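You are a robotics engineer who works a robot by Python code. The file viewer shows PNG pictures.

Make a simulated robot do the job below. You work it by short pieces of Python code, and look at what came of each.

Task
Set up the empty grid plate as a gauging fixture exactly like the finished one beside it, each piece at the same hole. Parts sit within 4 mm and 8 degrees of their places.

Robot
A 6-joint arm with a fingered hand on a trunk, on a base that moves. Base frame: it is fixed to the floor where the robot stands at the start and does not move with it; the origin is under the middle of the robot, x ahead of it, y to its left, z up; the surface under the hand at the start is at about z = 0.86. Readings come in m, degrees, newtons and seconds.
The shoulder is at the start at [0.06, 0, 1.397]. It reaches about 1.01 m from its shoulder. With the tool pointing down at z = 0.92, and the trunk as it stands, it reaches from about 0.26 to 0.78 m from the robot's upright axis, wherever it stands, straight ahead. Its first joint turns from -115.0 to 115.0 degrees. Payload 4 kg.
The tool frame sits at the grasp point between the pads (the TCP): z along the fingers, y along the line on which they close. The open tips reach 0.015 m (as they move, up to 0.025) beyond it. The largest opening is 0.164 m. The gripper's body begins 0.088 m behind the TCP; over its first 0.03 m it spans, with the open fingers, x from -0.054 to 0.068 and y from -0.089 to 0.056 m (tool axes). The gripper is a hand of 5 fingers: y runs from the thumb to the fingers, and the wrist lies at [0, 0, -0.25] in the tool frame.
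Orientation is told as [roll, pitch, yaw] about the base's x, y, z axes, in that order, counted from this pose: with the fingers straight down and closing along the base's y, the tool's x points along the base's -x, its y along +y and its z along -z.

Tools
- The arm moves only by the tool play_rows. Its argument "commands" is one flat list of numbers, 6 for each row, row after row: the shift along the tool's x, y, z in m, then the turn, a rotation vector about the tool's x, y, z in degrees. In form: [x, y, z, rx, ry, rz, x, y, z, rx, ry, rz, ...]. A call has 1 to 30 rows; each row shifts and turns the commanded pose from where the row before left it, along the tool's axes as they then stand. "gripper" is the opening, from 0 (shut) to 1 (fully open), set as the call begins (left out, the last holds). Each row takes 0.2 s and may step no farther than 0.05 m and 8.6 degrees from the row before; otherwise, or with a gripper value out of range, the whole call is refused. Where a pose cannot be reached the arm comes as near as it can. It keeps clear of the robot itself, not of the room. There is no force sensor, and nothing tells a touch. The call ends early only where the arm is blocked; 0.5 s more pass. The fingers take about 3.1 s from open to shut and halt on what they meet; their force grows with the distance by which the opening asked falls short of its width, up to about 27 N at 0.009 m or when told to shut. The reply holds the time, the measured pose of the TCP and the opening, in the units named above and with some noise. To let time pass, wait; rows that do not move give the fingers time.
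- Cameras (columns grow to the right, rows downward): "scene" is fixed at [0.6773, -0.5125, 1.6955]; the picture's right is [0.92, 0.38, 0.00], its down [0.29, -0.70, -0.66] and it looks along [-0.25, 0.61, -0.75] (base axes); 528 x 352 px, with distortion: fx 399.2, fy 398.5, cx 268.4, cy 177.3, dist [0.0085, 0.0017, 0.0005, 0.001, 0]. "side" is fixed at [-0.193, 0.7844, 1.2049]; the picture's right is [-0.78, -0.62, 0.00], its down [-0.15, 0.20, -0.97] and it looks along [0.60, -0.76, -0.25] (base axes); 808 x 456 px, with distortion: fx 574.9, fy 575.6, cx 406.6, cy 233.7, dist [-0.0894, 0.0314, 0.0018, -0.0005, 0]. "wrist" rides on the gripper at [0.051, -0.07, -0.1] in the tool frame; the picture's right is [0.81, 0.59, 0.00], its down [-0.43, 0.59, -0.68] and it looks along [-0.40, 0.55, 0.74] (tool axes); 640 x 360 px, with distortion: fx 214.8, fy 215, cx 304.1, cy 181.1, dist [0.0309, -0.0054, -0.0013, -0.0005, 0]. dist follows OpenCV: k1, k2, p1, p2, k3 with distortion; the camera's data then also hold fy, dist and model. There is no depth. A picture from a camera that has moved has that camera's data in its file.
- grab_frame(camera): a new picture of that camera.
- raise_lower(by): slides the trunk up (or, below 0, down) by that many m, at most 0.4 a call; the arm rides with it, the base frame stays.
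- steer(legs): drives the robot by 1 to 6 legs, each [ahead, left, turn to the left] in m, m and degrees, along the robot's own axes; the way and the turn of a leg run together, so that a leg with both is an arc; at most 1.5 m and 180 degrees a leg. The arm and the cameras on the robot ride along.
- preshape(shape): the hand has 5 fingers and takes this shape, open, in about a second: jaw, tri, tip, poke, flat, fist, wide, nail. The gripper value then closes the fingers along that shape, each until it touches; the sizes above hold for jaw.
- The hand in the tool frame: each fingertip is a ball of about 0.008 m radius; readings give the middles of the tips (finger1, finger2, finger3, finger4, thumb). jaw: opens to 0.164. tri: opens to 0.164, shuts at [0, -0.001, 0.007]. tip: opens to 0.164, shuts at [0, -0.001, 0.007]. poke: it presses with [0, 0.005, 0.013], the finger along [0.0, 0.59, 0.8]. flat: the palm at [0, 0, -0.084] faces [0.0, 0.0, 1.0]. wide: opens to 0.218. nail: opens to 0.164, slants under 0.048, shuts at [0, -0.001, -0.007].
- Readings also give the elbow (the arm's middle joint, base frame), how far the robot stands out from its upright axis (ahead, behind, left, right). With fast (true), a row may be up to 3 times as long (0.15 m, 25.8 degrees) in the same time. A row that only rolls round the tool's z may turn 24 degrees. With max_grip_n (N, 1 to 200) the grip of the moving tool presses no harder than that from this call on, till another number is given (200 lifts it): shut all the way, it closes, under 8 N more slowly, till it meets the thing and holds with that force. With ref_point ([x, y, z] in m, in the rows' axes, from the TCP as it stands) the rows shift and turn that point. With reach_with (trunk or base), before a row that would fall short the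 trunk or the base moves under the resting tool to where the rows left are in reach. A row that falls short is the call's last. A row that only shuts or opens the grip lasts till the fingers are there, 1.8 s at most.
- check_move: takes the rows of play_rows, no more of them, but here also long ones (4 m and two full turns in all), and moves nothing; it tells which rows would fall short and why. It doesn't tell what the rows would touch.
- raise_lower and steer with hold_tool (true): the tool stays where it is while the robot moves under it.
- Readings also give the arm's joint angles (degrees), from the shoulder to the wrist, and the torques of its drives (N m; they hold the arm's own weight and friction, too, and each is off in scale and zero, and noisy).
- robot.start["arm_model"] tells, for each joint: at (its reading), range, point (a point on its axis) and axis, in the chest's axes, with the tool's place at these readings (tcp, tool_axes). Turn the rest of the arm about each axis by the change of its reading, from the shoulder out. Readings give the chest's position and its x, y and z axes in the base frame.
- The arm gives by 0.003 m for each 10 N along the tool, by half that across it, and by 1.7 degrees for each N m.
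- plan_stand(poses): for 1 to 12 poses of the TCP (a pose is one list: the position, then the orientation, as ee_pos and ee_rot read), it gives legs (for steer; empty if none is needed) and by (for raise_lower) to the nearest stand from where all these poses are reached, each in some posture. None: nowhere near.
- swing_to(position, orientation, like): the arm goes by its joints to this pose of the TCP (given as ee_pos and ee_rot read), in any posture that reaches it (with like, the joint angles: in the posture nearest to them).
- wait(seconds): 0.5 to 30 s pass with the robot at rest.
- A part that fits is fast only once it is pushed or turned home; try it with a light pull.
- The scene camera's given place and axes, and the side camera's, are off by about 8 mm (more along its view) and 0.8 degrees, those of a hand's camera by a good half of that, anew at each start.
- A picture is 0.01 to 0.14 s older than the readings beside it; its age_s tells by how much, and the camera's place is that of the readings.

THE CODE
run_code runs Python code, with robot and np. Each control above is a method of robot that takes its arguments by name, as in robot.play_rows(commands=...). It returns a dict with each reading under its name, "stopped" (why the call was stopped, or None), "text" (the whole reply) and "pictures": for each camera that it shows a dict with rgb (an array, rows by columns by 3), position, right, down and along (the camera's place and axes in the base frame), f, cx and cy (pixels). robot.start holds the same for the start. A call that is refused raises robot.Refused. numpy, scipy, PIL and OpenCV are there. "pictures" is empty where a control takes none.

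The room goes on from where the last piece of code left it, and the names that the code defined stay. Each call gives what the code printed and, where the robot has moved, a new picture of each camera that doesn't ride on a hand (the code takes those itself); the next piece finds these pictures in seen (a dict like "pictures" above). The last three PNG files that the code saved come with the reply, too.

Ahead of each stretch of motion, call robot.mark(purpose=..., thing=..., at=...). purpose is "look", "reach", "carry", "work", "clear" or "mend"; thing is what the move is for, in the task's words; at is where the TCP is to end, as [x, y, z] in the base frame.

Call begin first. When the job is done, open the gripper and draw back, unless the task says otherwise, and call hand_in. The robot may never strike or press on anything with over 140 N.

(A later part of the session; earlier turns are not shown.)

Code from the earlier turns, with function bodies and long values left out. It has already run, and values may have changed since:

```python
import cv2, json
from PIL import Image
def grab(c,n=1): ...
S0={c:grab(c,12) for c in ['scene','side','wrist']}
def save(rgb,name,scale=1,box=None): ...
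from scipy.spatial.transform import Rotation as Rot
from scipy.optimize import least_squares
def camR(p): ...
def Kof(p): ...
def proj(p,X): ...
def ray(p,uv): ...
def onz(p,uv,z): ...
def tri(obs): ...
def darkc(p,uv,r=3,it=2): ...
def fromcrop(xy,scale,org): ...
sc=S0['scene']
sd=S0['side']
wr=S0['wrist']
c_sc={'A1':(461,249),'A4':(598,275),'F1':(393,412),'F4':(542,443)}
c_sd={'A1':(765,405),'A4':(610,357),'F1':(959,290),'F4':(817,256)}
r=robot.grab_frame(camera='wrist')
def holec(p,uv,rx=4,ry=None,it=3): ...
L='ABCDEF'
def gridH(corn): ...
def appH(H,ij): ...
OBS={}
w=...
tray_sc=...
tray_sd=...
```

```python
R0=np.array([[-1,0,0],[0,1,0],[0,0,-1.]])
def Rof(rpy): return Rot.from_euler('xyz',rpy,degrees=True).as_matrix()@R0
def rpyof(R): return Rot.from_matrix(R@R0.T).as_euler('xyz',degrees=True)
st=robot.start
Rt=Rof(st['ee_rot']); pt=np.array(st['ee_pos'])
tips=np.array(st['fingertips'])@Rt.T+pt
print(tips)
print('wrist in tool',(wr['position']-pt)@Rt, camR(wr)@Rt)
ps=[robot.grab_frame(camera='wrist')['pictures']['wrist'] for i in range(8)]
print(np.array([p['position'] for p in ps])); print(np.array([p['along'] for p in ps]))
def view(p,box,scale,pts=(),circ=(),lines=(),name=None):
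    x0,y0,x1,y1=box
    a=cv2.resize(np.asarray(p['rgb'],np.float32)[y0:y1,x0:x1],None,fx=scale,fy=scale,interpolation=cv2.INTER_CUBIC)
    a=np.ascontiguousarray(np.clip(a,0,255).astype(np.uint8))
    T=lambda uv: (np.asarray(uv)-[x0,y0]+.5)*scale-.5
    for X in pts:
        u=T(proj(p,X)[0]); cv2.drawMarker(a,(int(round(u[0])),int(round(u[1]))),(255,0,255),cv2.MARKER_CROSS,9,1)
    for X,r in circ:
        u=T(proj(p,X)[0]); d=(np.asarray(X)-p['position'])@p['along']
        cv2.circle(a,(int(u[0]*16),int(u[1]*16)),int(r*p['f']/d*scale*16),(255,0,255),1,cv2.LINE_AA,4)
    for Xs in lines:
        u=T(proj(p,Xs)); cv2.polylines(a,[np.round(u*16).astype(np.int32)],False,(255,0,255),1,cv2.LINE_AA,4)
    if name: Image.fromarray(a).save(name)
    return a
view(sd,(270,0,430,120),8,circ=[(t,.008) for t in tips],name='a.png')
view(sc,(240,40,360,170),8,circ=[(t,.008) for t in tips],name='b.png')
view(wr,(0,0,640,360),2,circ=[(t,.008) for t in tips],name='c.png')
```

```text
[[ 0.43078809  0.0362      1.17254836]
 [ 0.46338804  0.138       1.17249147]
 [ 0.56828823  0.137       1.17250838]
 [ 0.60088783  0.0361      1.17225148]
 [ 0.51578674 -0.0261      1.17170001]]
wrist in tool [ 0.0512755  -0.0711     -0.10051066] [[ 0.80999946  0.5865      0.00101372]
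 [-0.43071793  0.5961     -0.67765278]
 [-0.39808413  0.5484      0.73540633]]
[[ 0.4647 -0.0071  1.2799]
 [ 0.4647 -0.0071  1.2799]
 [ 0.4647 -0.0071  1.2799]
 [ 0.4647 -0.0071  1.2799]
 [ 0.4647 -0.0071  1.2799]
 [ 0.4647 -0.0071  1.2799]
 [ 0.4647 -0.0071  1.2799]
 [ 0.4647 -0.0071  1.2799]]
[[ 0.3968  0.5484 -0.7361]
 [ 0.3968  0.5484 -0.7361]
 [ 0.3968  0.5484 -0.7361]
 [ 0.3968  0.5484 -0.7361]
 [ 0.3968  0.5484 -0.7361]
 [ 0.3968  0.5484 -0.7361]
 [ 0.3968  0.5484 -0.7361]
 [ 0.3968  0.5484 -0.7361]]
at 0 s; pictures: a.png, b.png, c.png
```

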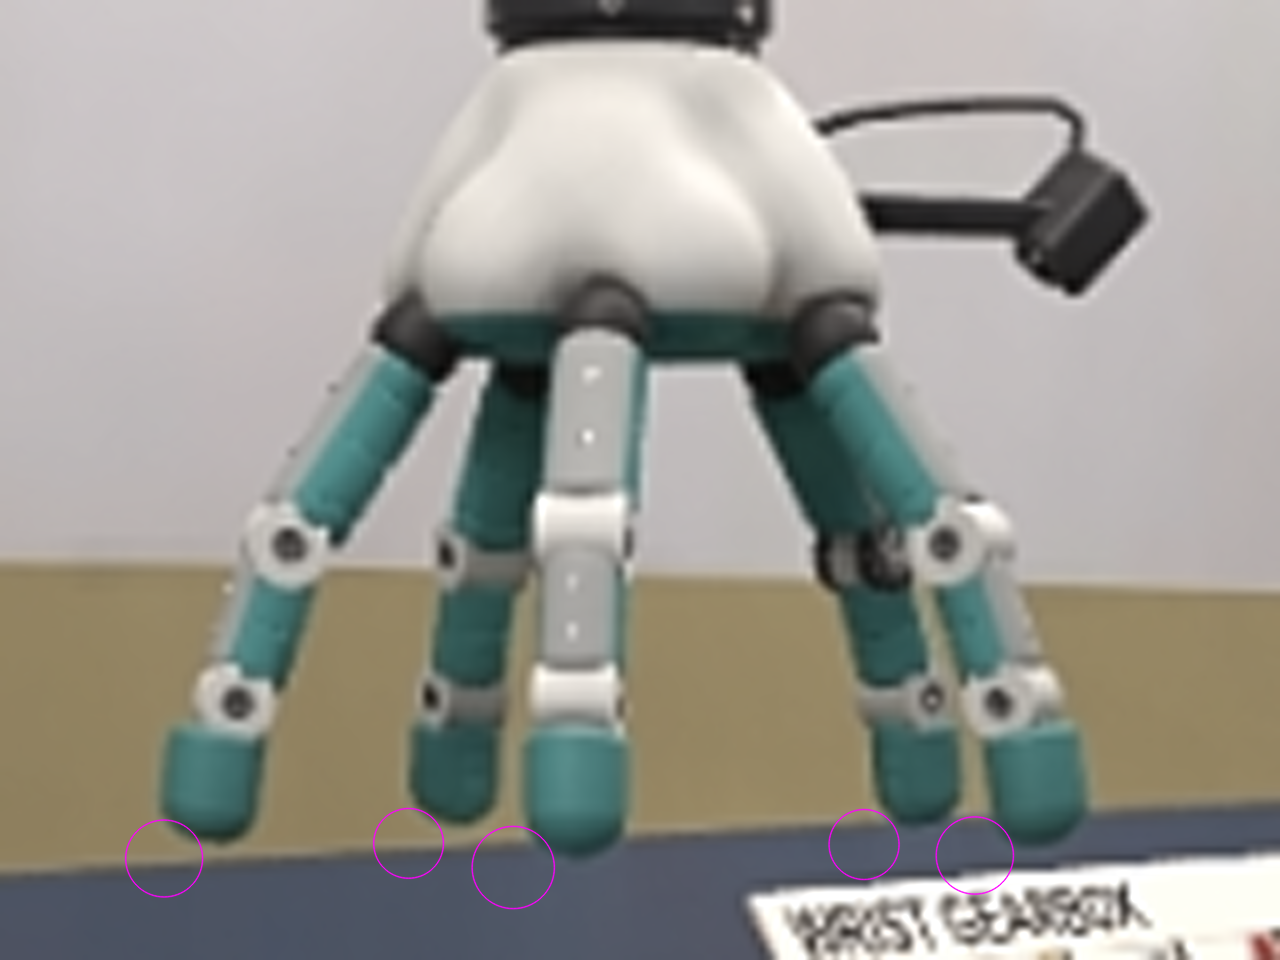

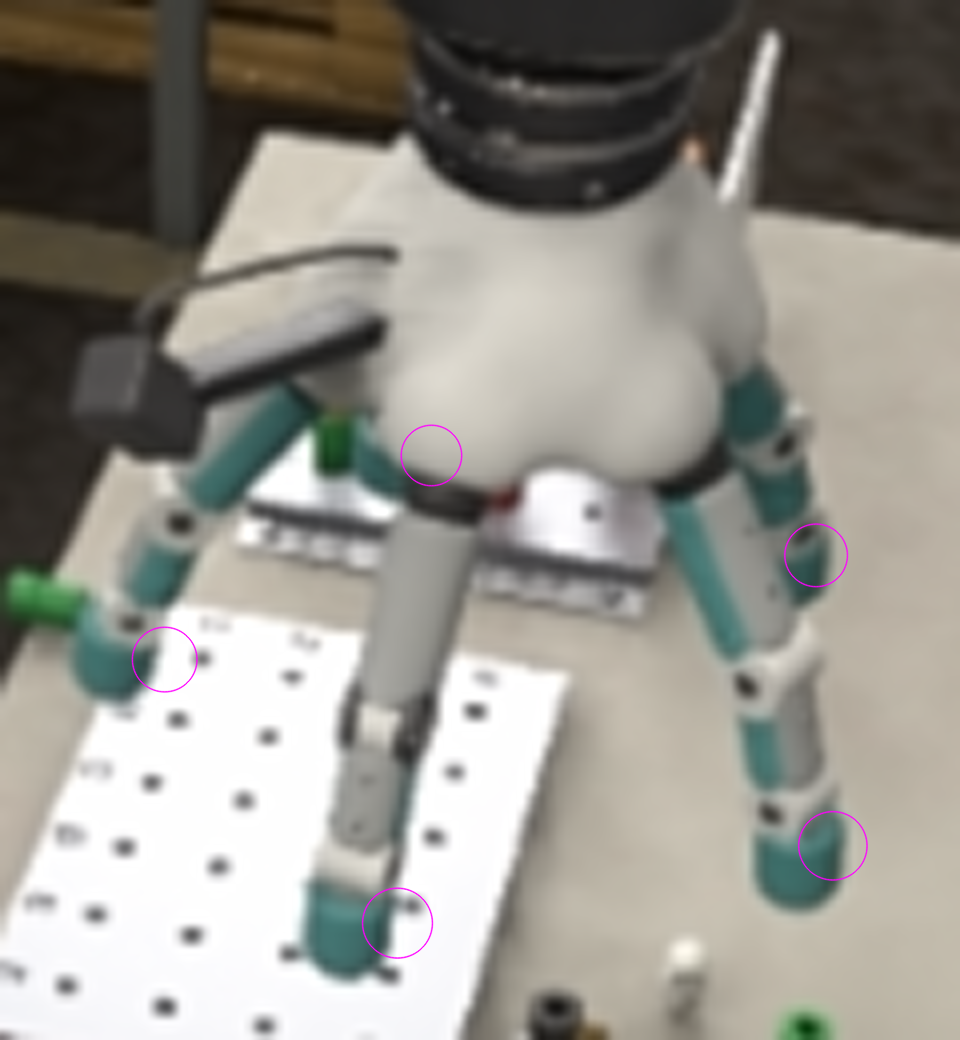

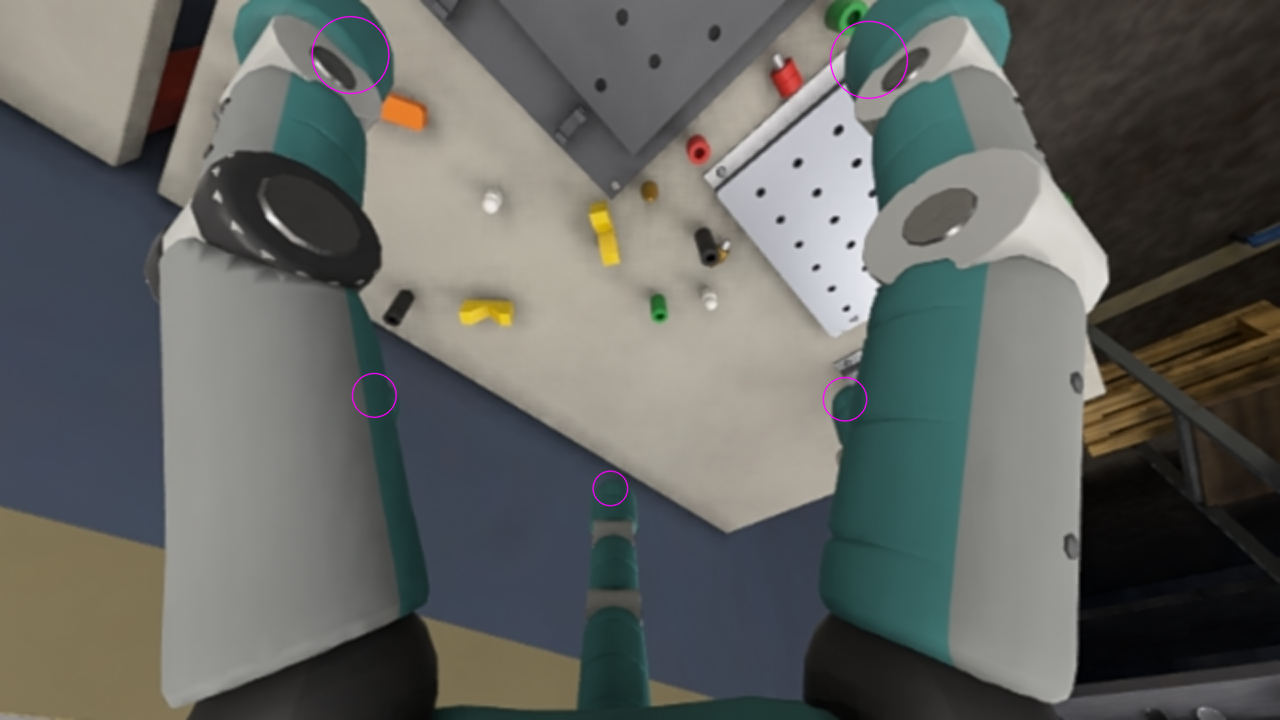

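```python
def padc(tips_tool):
    t=np.array(tips_tool,float).copy(); r=np.linalg.norm(t[:,:2],axis=1)[:,None]
    t[:,:2]+=0.002*t[:,:2]/r; t[:,2]-=0.002; return t
nomtips=np.array([[0.0856,-0.0278,0.007],[0.0529,0.0728,0.007],[-0.0529,0.0728,0.007],[-0.0856,-0.0278,0.007],[0,-0.09,0.007]])
pads0=padc(nomtips)@Rt.T+pt
FO=[]  # (camera, world point, pixel, sigma)
for i,(x,b,w_) in {2:(209,843,97),3:(453,825,86),1:(577,857,104),4:(917,825,88),0:(1038,845,96)}.items():
    FO.append(('side',pads0[i],fromcrop((x,b-w_/2),8,(270,0)),0.6))
for i,(x,y) in {0:(112,660),4:(346,936),3:(798,867)}.items():
    FO.append(('scene',pads0[i],fromcrop((x,y),8,(240,40)),0.6))
def corr(p,d):
    # d: shift (cam axes, m) and rotation (cam axes, rad)
    q=dict(p); R=camR(p); q['position']=np.array(p['position'])+d[:3]@R
    R2=Rot.from_rotvec(d[3:6]).as_matrix().T@R
    U,_,Vt=np.linalg.svd(R2); R2=U@Vt
    q['right'],q['down'],q['along']=R2; return q
VIEWS={'scene':sc,'side':sd,'wrist0':wr}
def gridpt(pl,i,j,z,pitch):
    c,s=np.cos(pl[2]),np.sin(pl[2]); u=(j-1.5)*pitch; v=-(i-2.5)*pitch
    return np.array([pl[0]+c*u-s*v,pl[1]+s*u+c*v,z])
XP={}  # extra free points
def BA(verbose=True,wsig=(0.0003,0.0006)):
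    global SOL,CAM,PT
    wv=[k for k in OBS if k.startswith('wrist')]
    extra=sorted({k for o in OBS.values() for k in o if k[0]=='X'})
    def unpack(x):
        cams={'scene':corr(VIEWS['scene'],x[0:6]),'side':corr(VIEWS['side'],x[6:12])}
        o=12+6+3+3+3+44
        for n,k in enumerate(wv): cams[k]=corr(VIEWS[k],x[12:18]+x[o+6*n:o+6*n+6])
        pts={}
        for i in range(6):
            for j in range(4):
                pts['P'+L[i]+str(j+1)]=gridpt(x[18:21],i,j,x[24],x[25]); pts['M'+L[i]+str(j+1)]=gridpt(x[21:24],i,j,x[24],x[25])
        for i in range(22): pts['T%d'%i]=np.array([x[27+2*i],x[28+2*i],x[26]])
        o+=6*len(wv)
        for n,k in enumerate(extra): pts[k]=x[o+3*n:o+3*n+3]
        return cams,pts
    def res(x):
        cams,pts=unpack(x); r=[]
        for c,o in OBS.items():
            ks=list(o); 
            if ks: r.append(((proj(cams[c],[pts[k] for k in ks])-np.array([o[k] for k in ks]))/0.15).ravel())
        for c,X,u,s in FO: r.append((proj(cams[c],X)[0]-u)/s)
        r.append(x[0:6]/[.008,.008,.012,.012,.012,.012]); r.append(x[6:12]/[.008,.008,.012,.012,.012,.012]); r.append(x[12:18]/[.004,.004,.006,.007,.007,.007])
        o=71
        for n,k in enumerate(wv): r.append(x[o+6*n:o+6*n+6]/np.repeat(wsig,3))
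        r.append([(x[25]-0.036)/0.0003])
        return np.concatenate(r)
    x0=np.r_[np.zeros(18),0.375,0.27,0.137,0.35,0.57,0.137,0.88,0.036,0.88,np.array([onz(sc,OBS['scene']['T%d'%i],0.885)[0,:2] for i in range(22)]).ravel(),np.zeros(6*len(wv)),np.array([XP[k] for k in extra]).ravel()]
    s=least_squares(res,x0,x_scale=0.001,loss='soft_l1',f_scale=2); x=s.x; SOL=x
    CAM,PT=unpack(x); sdv=np.sqrt(np.diag(np.linalg.inv(s.jac.T@s.jac)))
    if verbose:
        print('scene',(x[0:6]*1000).round(1),'side',(x[6:12]*1000).round(1),'\nwrist',(x[12:18]*1000).round(2),(sdv[12:18]*1000).round(2))
        print('plate',x[18:21].round(4),(sdv[18:21]*1000).round(2),'model',x[21:24].round(4),'z,pitch,ztray',x[24:27].round(5),(sdv[24:27]*1000).round(2))
        for c,o in OBS.items():
            ks=list(o); e=proj(CAM[c],[PT[k] for k in ks])-np.array([o[k] for k in ks]); print(c,len(ks),'rms',np.sqrt((e**2).mean()).round(3),'max',np.abs(e).max().round(2),ks[np.abs(e).max(1).argmax()])
        print([ (c,(proj(CAM[c],X)[0]-u).round(1).tolist()) for c,X,u,s_ in FO])
BA()
```

```text
scene [  9.2  -4.6   3.9  -1.6   4.  -16.9] side [-8.1  3.  -7.2 -9.  -1.3 -5.7] 
wrist [-1.54 -3.86  5.05  0.35 -6.14  1.17] [1.97 1.51 1.3  3.37 4.1  3.85]
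plate [0.3797 0.2793 0.1421] [1.47 1.49 3.78] model [0.3556 0.5894 0.1387] z,pitch,ztray [0.87547 0.03606 0.87466] [1.31 0.15 1.3 ]
scene 37 rms 0.062 max 0.2 PA4
side 51 rms 0.086 max 0.47 MC1
wrist0 16 rms 0.036 max 0.09 PE4
[('side', [0.0, 0.1]), ('side', [-0.0, -0.0]), ('side', [-0.4, -0.1]), ('side', [0.0, 0.2]), ('side', [-0.1, -0.1]), ('scene', [-0.2, 0.2]), ('scene', [-0.1, 0.1]), ('scene', [-0.1, -0.0])]
at 0 s; pictures: none, as the robot has not moved
```

```python
def frame_from(a):
    a=np.asarray(a,float); a=a/np.linalg.norm(a); e=np.cross(a,[1,0,0] if abs(a[0])<.9 else [0,1,0]); e/=np.linalg.norm(e); return e,np.cross(a,e),a
def circle(c,r,a=(0,0,1),n=40):
    e,f,a=frame_from(a); t=np.linspace(0,2*np.pi,n+1)
    return np.asarray(c)+r*(np.outer(np.cos(t),e)+np.outer(np.sin(t),f))
Z=np.array([0,0,1.])
def rings(b,prof,a=Z): return [circle(np.asarray(b)+h*np.asarray(a),r,a) for h,r in prof]
cs=CAM['side']
ln=[];cr=[]
ln+=rings(PT['ME4'],[(0,.008),(.04,.008),(.06,.008)])
ln+=rings(PT['MB4'],[(0,.008),(.04,.008),(.06,.008)])
ln+=rings(PT['MF3'],[(0,.008),(.02,.008),(.05,.008),(.06,.008)]); cr+=[(PT['MF3']+Z*.07,.007)]
ln+=rings(PT['MF1'],[(0,.008),(.03,.008),(.04,.008),(.055,.001)])
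ln+=rings(PT['MC3'],[(0,.008),(.02,.008),(.03,.008)])
ln+=rings(PT['ME2'],[(0,.008),(.01,.008)])
ln+=rings(PT['MA3'],[(0,.008),(.03,.008)])
for k in PT:
    if k[0]=='M': ln.append(circle(PT[k],.0035))
view(cs,(0,295,140,456),8,lines=ln,circ=cr,name='a.png')
view(cs,(100,300,270,456),8,lines=ln,circ=cr,name='b.png')
```

```text
at 0 s; pictures: a.png, b.png
```

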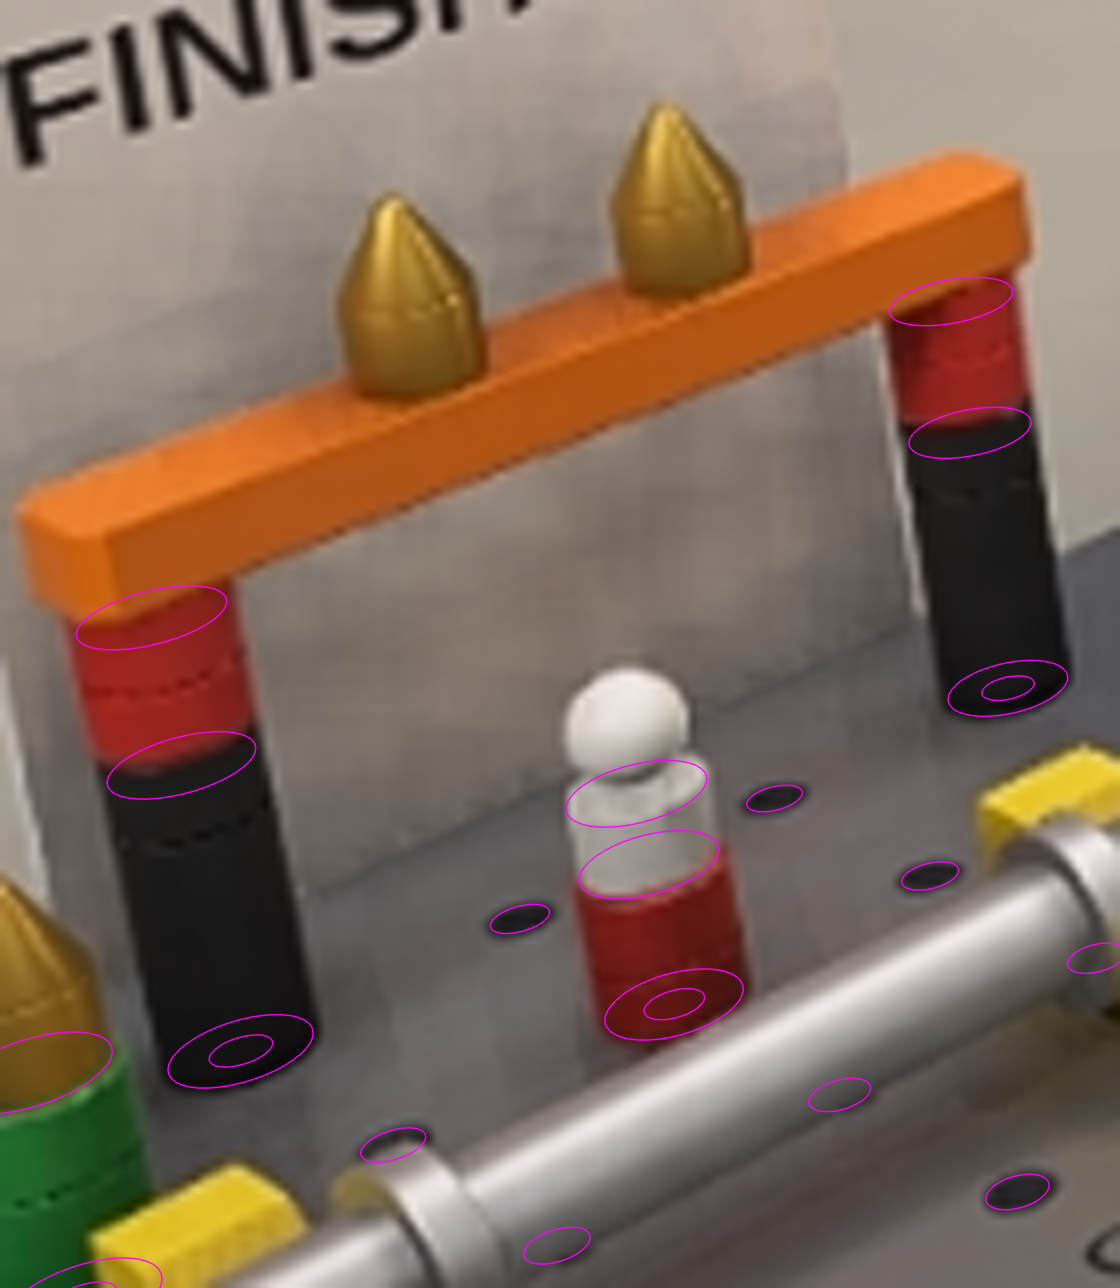

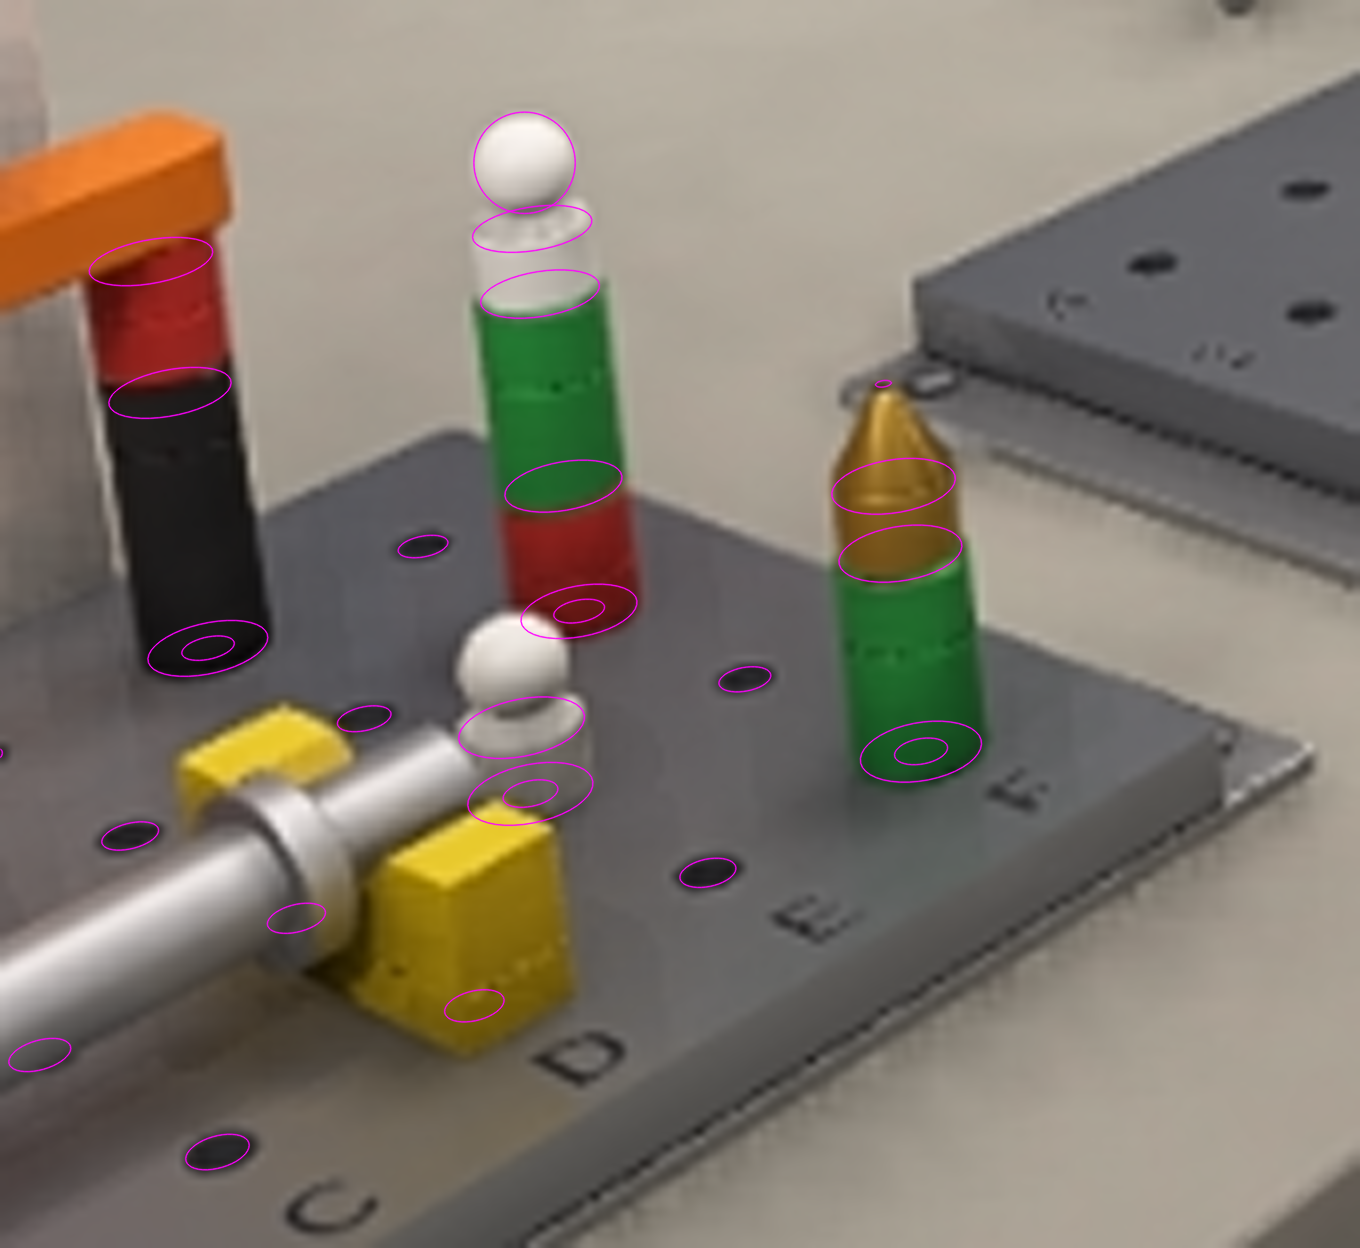

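```python
from scipy.ndimage import map_coordinates
def samp(img,uv):
    return np.stack([map_coordinates(img[:,:,c],[uv[...,1],uv[...,0]],order=1,mode='nearest') for c in range(3)],-1)
def cls(c):
    c=np.asarray(c,float); r,g,b=c[...,0],c[...,1],c[...,2]; mx=c.max(-1); mn=c.min(-1); s=(mx-mn)/(mx+8)
    return {'red':(r>1.7*g)&(r>1.6*b)&(r>45)&(g<1.5*b+12),'green':(g>1.35*r)&(g>1.35*b)&(g>30),'black':(mx<62)&(mx-mn<16),
     'gold':(r>1.35*b)&(g>1.15*b)&(r>=g)&(r<1.9*g)&(r>40),'yellow':(r>1.8*b)&(g>1.6*b)&(r<1.5*g)&(r>60),'orange':(r>1.35*g)&(g>1.2*b)&(r>90),
     'white':(s<0.16)&(mx>95),'teal':(g>1.25*r)&(b>1.2*r)&(b>0.75*g),'steel':(s<0.2),'any':mx>-1}
def revolve(prof,n=48):
    t=np.linspace(0,2*np.pi,n,endpoint=False)
    return np.concatenate([np.c_[r*np.cos(t),r*np.sin(t),np.full(n,h)] for h,r in prof])
def ball(h,r): return revolve([(h+r*np.sin(a),r*np.cos(a)) for a in np.linspace(-1.5,1.5,25)])
DIM=dict(r=.009,red=.020,green=.030,black=.044,rt=.008,peg=.009,rp=.0031)
def pieces(kind,D=None):
    D=D or DIM
    pg=('steel',revolve([(-D['peg'],D['rp']),(0,D['rp'])]))
    if kind in('red','green','black'): return [(kind,revolve([(0,D['r']),(D[kind],D['r'])])),pg]
    if kind=='gold': return [('gold',revolve([(0,D['rt']),(D.get('gc',.011),D['rt']),(D.get('gh',.024),.0012)])),pg]
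    if kind=='white': return [('white',revolve([(0,D['rt']),(D.get('wc',.011),D['rt'])])),('white',ball(D.get('wb',.020),D.get('wr',.007))),pg]
def hullpts(p,V,step=1.0):
    uv=proj(p,V); idx=cv2.convexHull(uv.astype(np.float32),returnPoints=False).ravel()
    h=uv[idx]; c=h.mean(0); seg=np.roll(h,-1,0)-h; ln=np.linalg.norm(seg,axis=1); cum=np.r_[0,np.cumsum(ln)]
    s=np.arange(0.3*step,cum[-1],step); k=np.searchsorted(cum,s,'right')-1; f=(s-cum[k])/np.maximum(ln[k],1e-9)
    n=np.c_[seg[k,1],-seg[k,0]]/np.maximum(ln[k],1e-9)[:,None]; q=h[k]+seg[k]*f[:,None]; n*=np.sign(((q-c)*n).sum(1))[:,None]
    return idx[k],np.roll(idx,-1)[k],f,q,n,h
def findedges(p,q,n,col,w=2.0,minc=22,teal_ok=False):
    img=np.asarray(p['rgb'],np.float32); t=np.arange(-w-.5,w+.51,.25)
    Pp=q[:,None,:]+t[None,:,None]*n[:,None,:]; C=samp(img,Pp)
    ci=C[:,:3].mean(1); co=C[:,-3:].mean(1); d=ci-co; dn=np.linalg.norm(d,axis=1)
    al=((C-co[:,None])*d[:,None]).sum(2)/np.maximum(dn,1)[:,None]**2
    e=t[0]+np.clip(al,0,1)[:,:-1].sum(1)*.125+np.clip(al,0,1)[:,1:].sum(1)*.125
    ok=(dn>minc)&cls(ci)[col]&(np.abs(np.diff(al,axis=1)).sum(1)<1.6)
    if col not in('white','steel','any'): ok&=~cls(co)[col]
    if not teal_ok: ok&=~cls(co)['teal']
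    H,W=img.shape[:2]; ok&=(Pp[:,:,0].min(1)>0)&(Pp[:,:,0].max(1)<W-1)&(Pp[:,:,1].min(1)>0)&(Pp[:,:,1].max(1)<H-1)
    return e,ok
def fitmodel(model,x0,sig,views,it=6,w=2.0,usepeg=False,occl=None,dil=0.15,teal_ok=False,step=1.0,minc=22):
    # model(x)-> list of (colour, world vertices); views: list of cameras
    x0=np.array(x0,float); sig=np.array(sig,float); x=x0.copy(); nv=len(views); dl=np.zeros(nv)
    for k in range(it):
        pcs=model(x); E=[]
        for vi,p in enumerate(views):
            HP=[hullpts(p,V,step) for c,V in pcs]
            for pi,(c,V) in enumerate(pcs):
                if c is None or (c=='steel' and not usepeg): continue
                i0,i1,f,q,n,h=HP[pi]; e,ok=findedges(p,q,n,c,w+(1 if k<it//3 else 0),minc,teal_ok)
                for pj in range(len(pcs)):
                    if pj!=pi and (pcs[pj][0]!='steel'):
                        hh=HP[pj][5].astype(np.float32); ok&=np.array([cv2.pointPolygonTest(hh,(float(a),float(b)),True)<-1.0 for a,b in q])
                if occl is not None: ok&=~occl(p,q,V[i0]*(1-f[:,None])+V[i1]*f[:,None])
                if ok.any(): E.append((vi,pi,i0[ok],i1[ok],f[ok],(q+n*e[:,None])[ok],n[ok]))
        def res(y):
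            pc=model(y[:len(x)]); r=[]
            for vi,pi,i0,i1,f,q,n in E:
                V=pc[pi][1]; X=V[i0]*(1-f[:,None])+V[i1]*f[:,None]
                r.append((((proj(views[vi],X)-q)*n).sum(1)+y[len(x)+vi])/0.25)
            r.append((y[:len(x)]-x0)/sig); r.append(y[len(x):]/dil); return np.concatenate(r)
        s=least_squares(res,np.r_[x,dl],x_scale=np.r_[np.minimum(sig,.01)*.1,np.full(nv,.1)],loss='cauchy',f_scale=1.5,max_nfev=15)
        x=s.x[:len(x)]; dl=s.x[len(x):]
    J=s.jac; sdv=np.sqrt(np.diag(np.linalg.inv(J.T@J+1e-9*np.eye(J.shape[1]))))[:len(x)]
    nE=[sum(len(e[2]) for e in E if e[0]==vi) for vi in range(nv)]
    return x,dict(sd=sdv,n=nE,med=float(np.median(np.abs(s.fun[:sum(nE)]))*.25) if sum(nE) else None,dil=dl,E=E)
def outl(p,pcs):
    o=[]
    for c,V in pcs:
        idx=cv2.convexHull(proj(p,V).astype(np.float32),returnPoints=False).ravel(); o.append(V[np.r_[idx,idx[0]]])
    return o
def place(kind,b,R=np.eye(3),D=None,peg=True):
    pc=pieces(kind,D)
    return [(c,V@R.T+np.asarray(b)) for c,V in pc if peg or c!='steel']
keys=['r','red','green','black','rt','gc','gh','wc','wb','wr']
def finished(x):
    D=dict(DIM); D.update(zip(keys,x)); o=[]
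    for h,stack in {'F1':['green','gold'],'F3':['red','green','white'],'C3':['red','white'],'E4':['black','red'],'B4':['black','red']}.items():
        b=PT['M'+h].copy()
        for k in stack:
            o+=place(k,b,D=D,peg=False); b=b+Z*D.get(k,0)
    return o
x,inf=fitmodel(finished,[.009,.02,.03,.044,.008,.011,.024,.011,.02,.007],[.001,.0003,.0003,.0003]+[.002]*6,[CAM['side']])
print(dict(zip(keys,(x*1000).round(2))),inf['n'],inf['med'],inf['dil'])
ln=outl(cs,finished(x))+rings(PT['MB4'],[(.044,.009),(.064,.009)])+rings(PT['ME4'],[(.044,.009),(.064,.009)])
view(cs,(0,300,240,440),6.5,lines=ln,name='a.png')
```

```text
{'r': np.float64(8.44), 'red': np.float64(19.99), 'green': np.float64(30.26), 'black': np.float64(44.0), 'rt': np.float64(7.56), 'gc': np.float64(12.28), 'gh': np.float64(22.6), 'wc': np.float64(10.93), 'wb': np.float64(19.72), 'wr': np.float64(6.17)} [516] 0.10928546794519911 [0.31796287]
at 0 s; pictures: a.png
```

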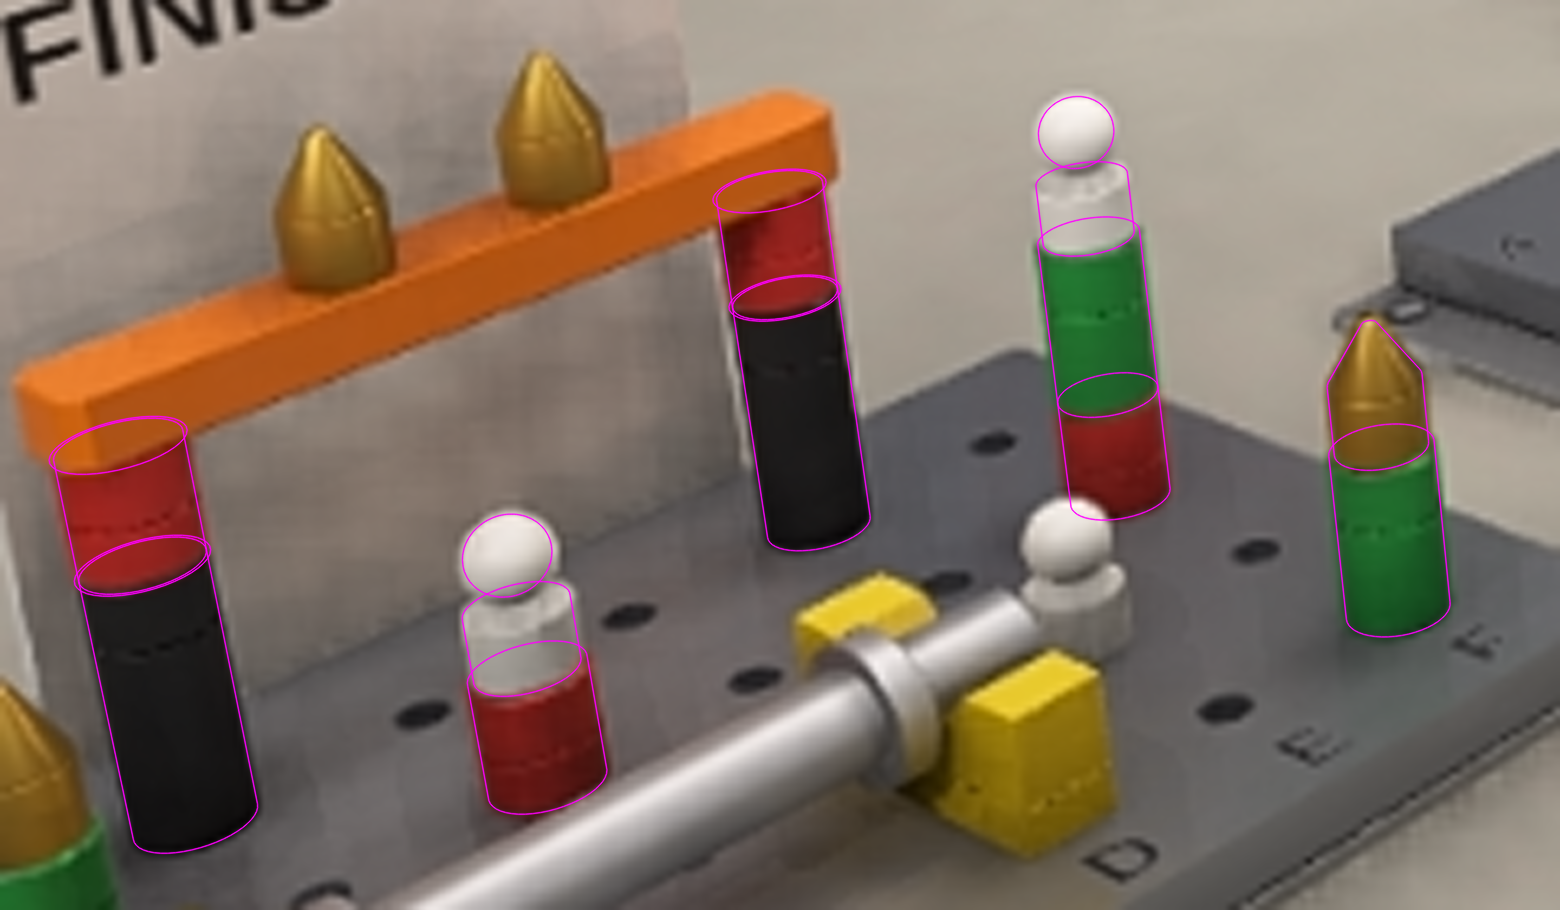

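```python
DIM.update(r=.0089,red=.020,green=.030,black=.0445,rt=.008,gc=.012,gh=.0232,wc=.0115,wb=.020,wr=.0067)
cc=CAM['scene']; cw=CAM['wrist0']
ZT=0.860
guess={ # scene crop(4x,150,60) body centre, side crop (2.5x,0,190) body centre
'R1':('red',(319,444),(1051,272)),'R3':('red',(545,522),(859,214)),'R4':('red',(910,933),(779,96)),
'G1':('green',(366,478),(1013,240)),'G2':('green',(761,448),(618,217)),
'K1':('black',(636,446),(738,215)),'K2':('black',(1053,755),(621,102)),
'C1':('gold',(624,543),(798,204)),'C3':('gold',(250,593),(1146,216)),'C4':('gold',(118,835),(1257,154)),
'W1':('white',(703,405),(635,247)),'W2':('white',(771,695),(766,144)),'W3':('white',(299,885),(1135,129))}
PART={}
ln={0:[],1:[],2:[]}
for k,(kind,a,b) in guess.items():
    X=tri([(cc,fromcrop(a,4,(150,60))),(cs,fromcrop(b,2.5,(0,190)))])
    h={'red':.01,'green':.015,'black':.022,'gold':.009,'white':.013}[kind]
    x,inf=fitmodel(lambda x:place(kind,x),X-Z*h,[.003]*3,[cc,cs,cw],w=1.5,step=.7)
    PART[k]=dict(kind=kind,b=x); print(k,(X-Z*h).round(4),x.round(4),(inf['sd']*1000).round(2),inf['n'],round(inf['med'],2),inf['dil'].round(2))
    for i,p in enumerate([cc,cs,cw]): ln[i]+=outl(p,place(kind,x))
view(cc,(170,140,440,320),6,lines=ln[0],name='a.png')
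view(cs,(230,210,520,320),6,lines=ln[1],name='b.png')
view(cw,(180,0,450,180),6,lines=ln[2],name='c.png')
```

```text
R1 [0.307  0.1321 0.8691] [0.3085 0.1302 0.869 ] [0.13 0.17 0.11] [40, 66, 0] 0.09 [-0.26  0.01  0.  ]
R3 [0.4744 0.1302 0.8696] [0.4751 0.1296 0.8693] [0.07 0.08 0.11] [41, 64, 61] 0.1 [-0.23 -0.04 -0.11]
R4 [ 0.7609 -0.0574  0.8694] [ 0.7613 -0.0586  0.8691] [0.1  0.12 0.14] [49, 49, 0] 0.09 [-0.24 -0.13  0.  ]
G1 [0.352  0.1135 0.8693] [0.3524 0.1133 0.869 ] [0.08 0.09 0.11] [42, 83, 30] 0.13 [-0.15 -0.15 -0.04]
G2 [0.5866 0.2475 0.8689] [0.5866 0.2466 0.8682] [0.08 0.09 0.16] [47, 62, 56] 0.13 [-0.26 -0.06 -0.2 ]
K1 [0.5095 0.2076 0.8698] [0.5089 0.2073 0.8696] [0.07 0.07 0.09] [44, 96, 68] 0.1 [-0.28 -0.08 -0.14]
K2 [0.8111 0.0777 0.8704] [0.8111 0.078  0.8682] [0.07 0.06 0.22] [65, 56, 67] 0.07 [-0.27 -0.21 -0.23]
C1 [0.5278 0.1369 0.868 ] [0.5277 0.1365 0.8697] [0.08 0.08 0.12] [34, 50, 47] 0.09 [-0.15 -0.01 -0.15]
C3 [0.3235 0.0021 0.868 ] [0.3237 0.0019 0.8692] [0.15 0.2  0.13] [35, 54, 0] 0.15 [-0.06 -0.07  0.  ]
C4 [ 0.337  -0.1778  0.8684] [ 0.3369 -0.178   0.8693] [0.12 0.15 0.18] [38, 41, 0] 0.1 [-0.12 -0.11  0.  ]
W1 [0.537  0.2718 0.8684] [0.5367 0.2721 0.8701] [0.16 0.13 0.11] [20, 55, 21] 0.12 [-0.46 -0.28 -0.61]
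W2 [0.649  0.0586 0.8681] [0.6499 0.058  0.8685] [0.14 0.1  0.16] [10, 26, 39] 0.08 [-0.1   0.15 -0.6 ]
W3 [ 0.4456 -0.1657  0.8682] [ 0.4449 -0.1638  0.8689] [0.19 0.26 0.45] [27, 12, 0] 0.13 [-0.69  0.06  0.  ]
at 0 s; pictures: a.png, b.png, c.png
```

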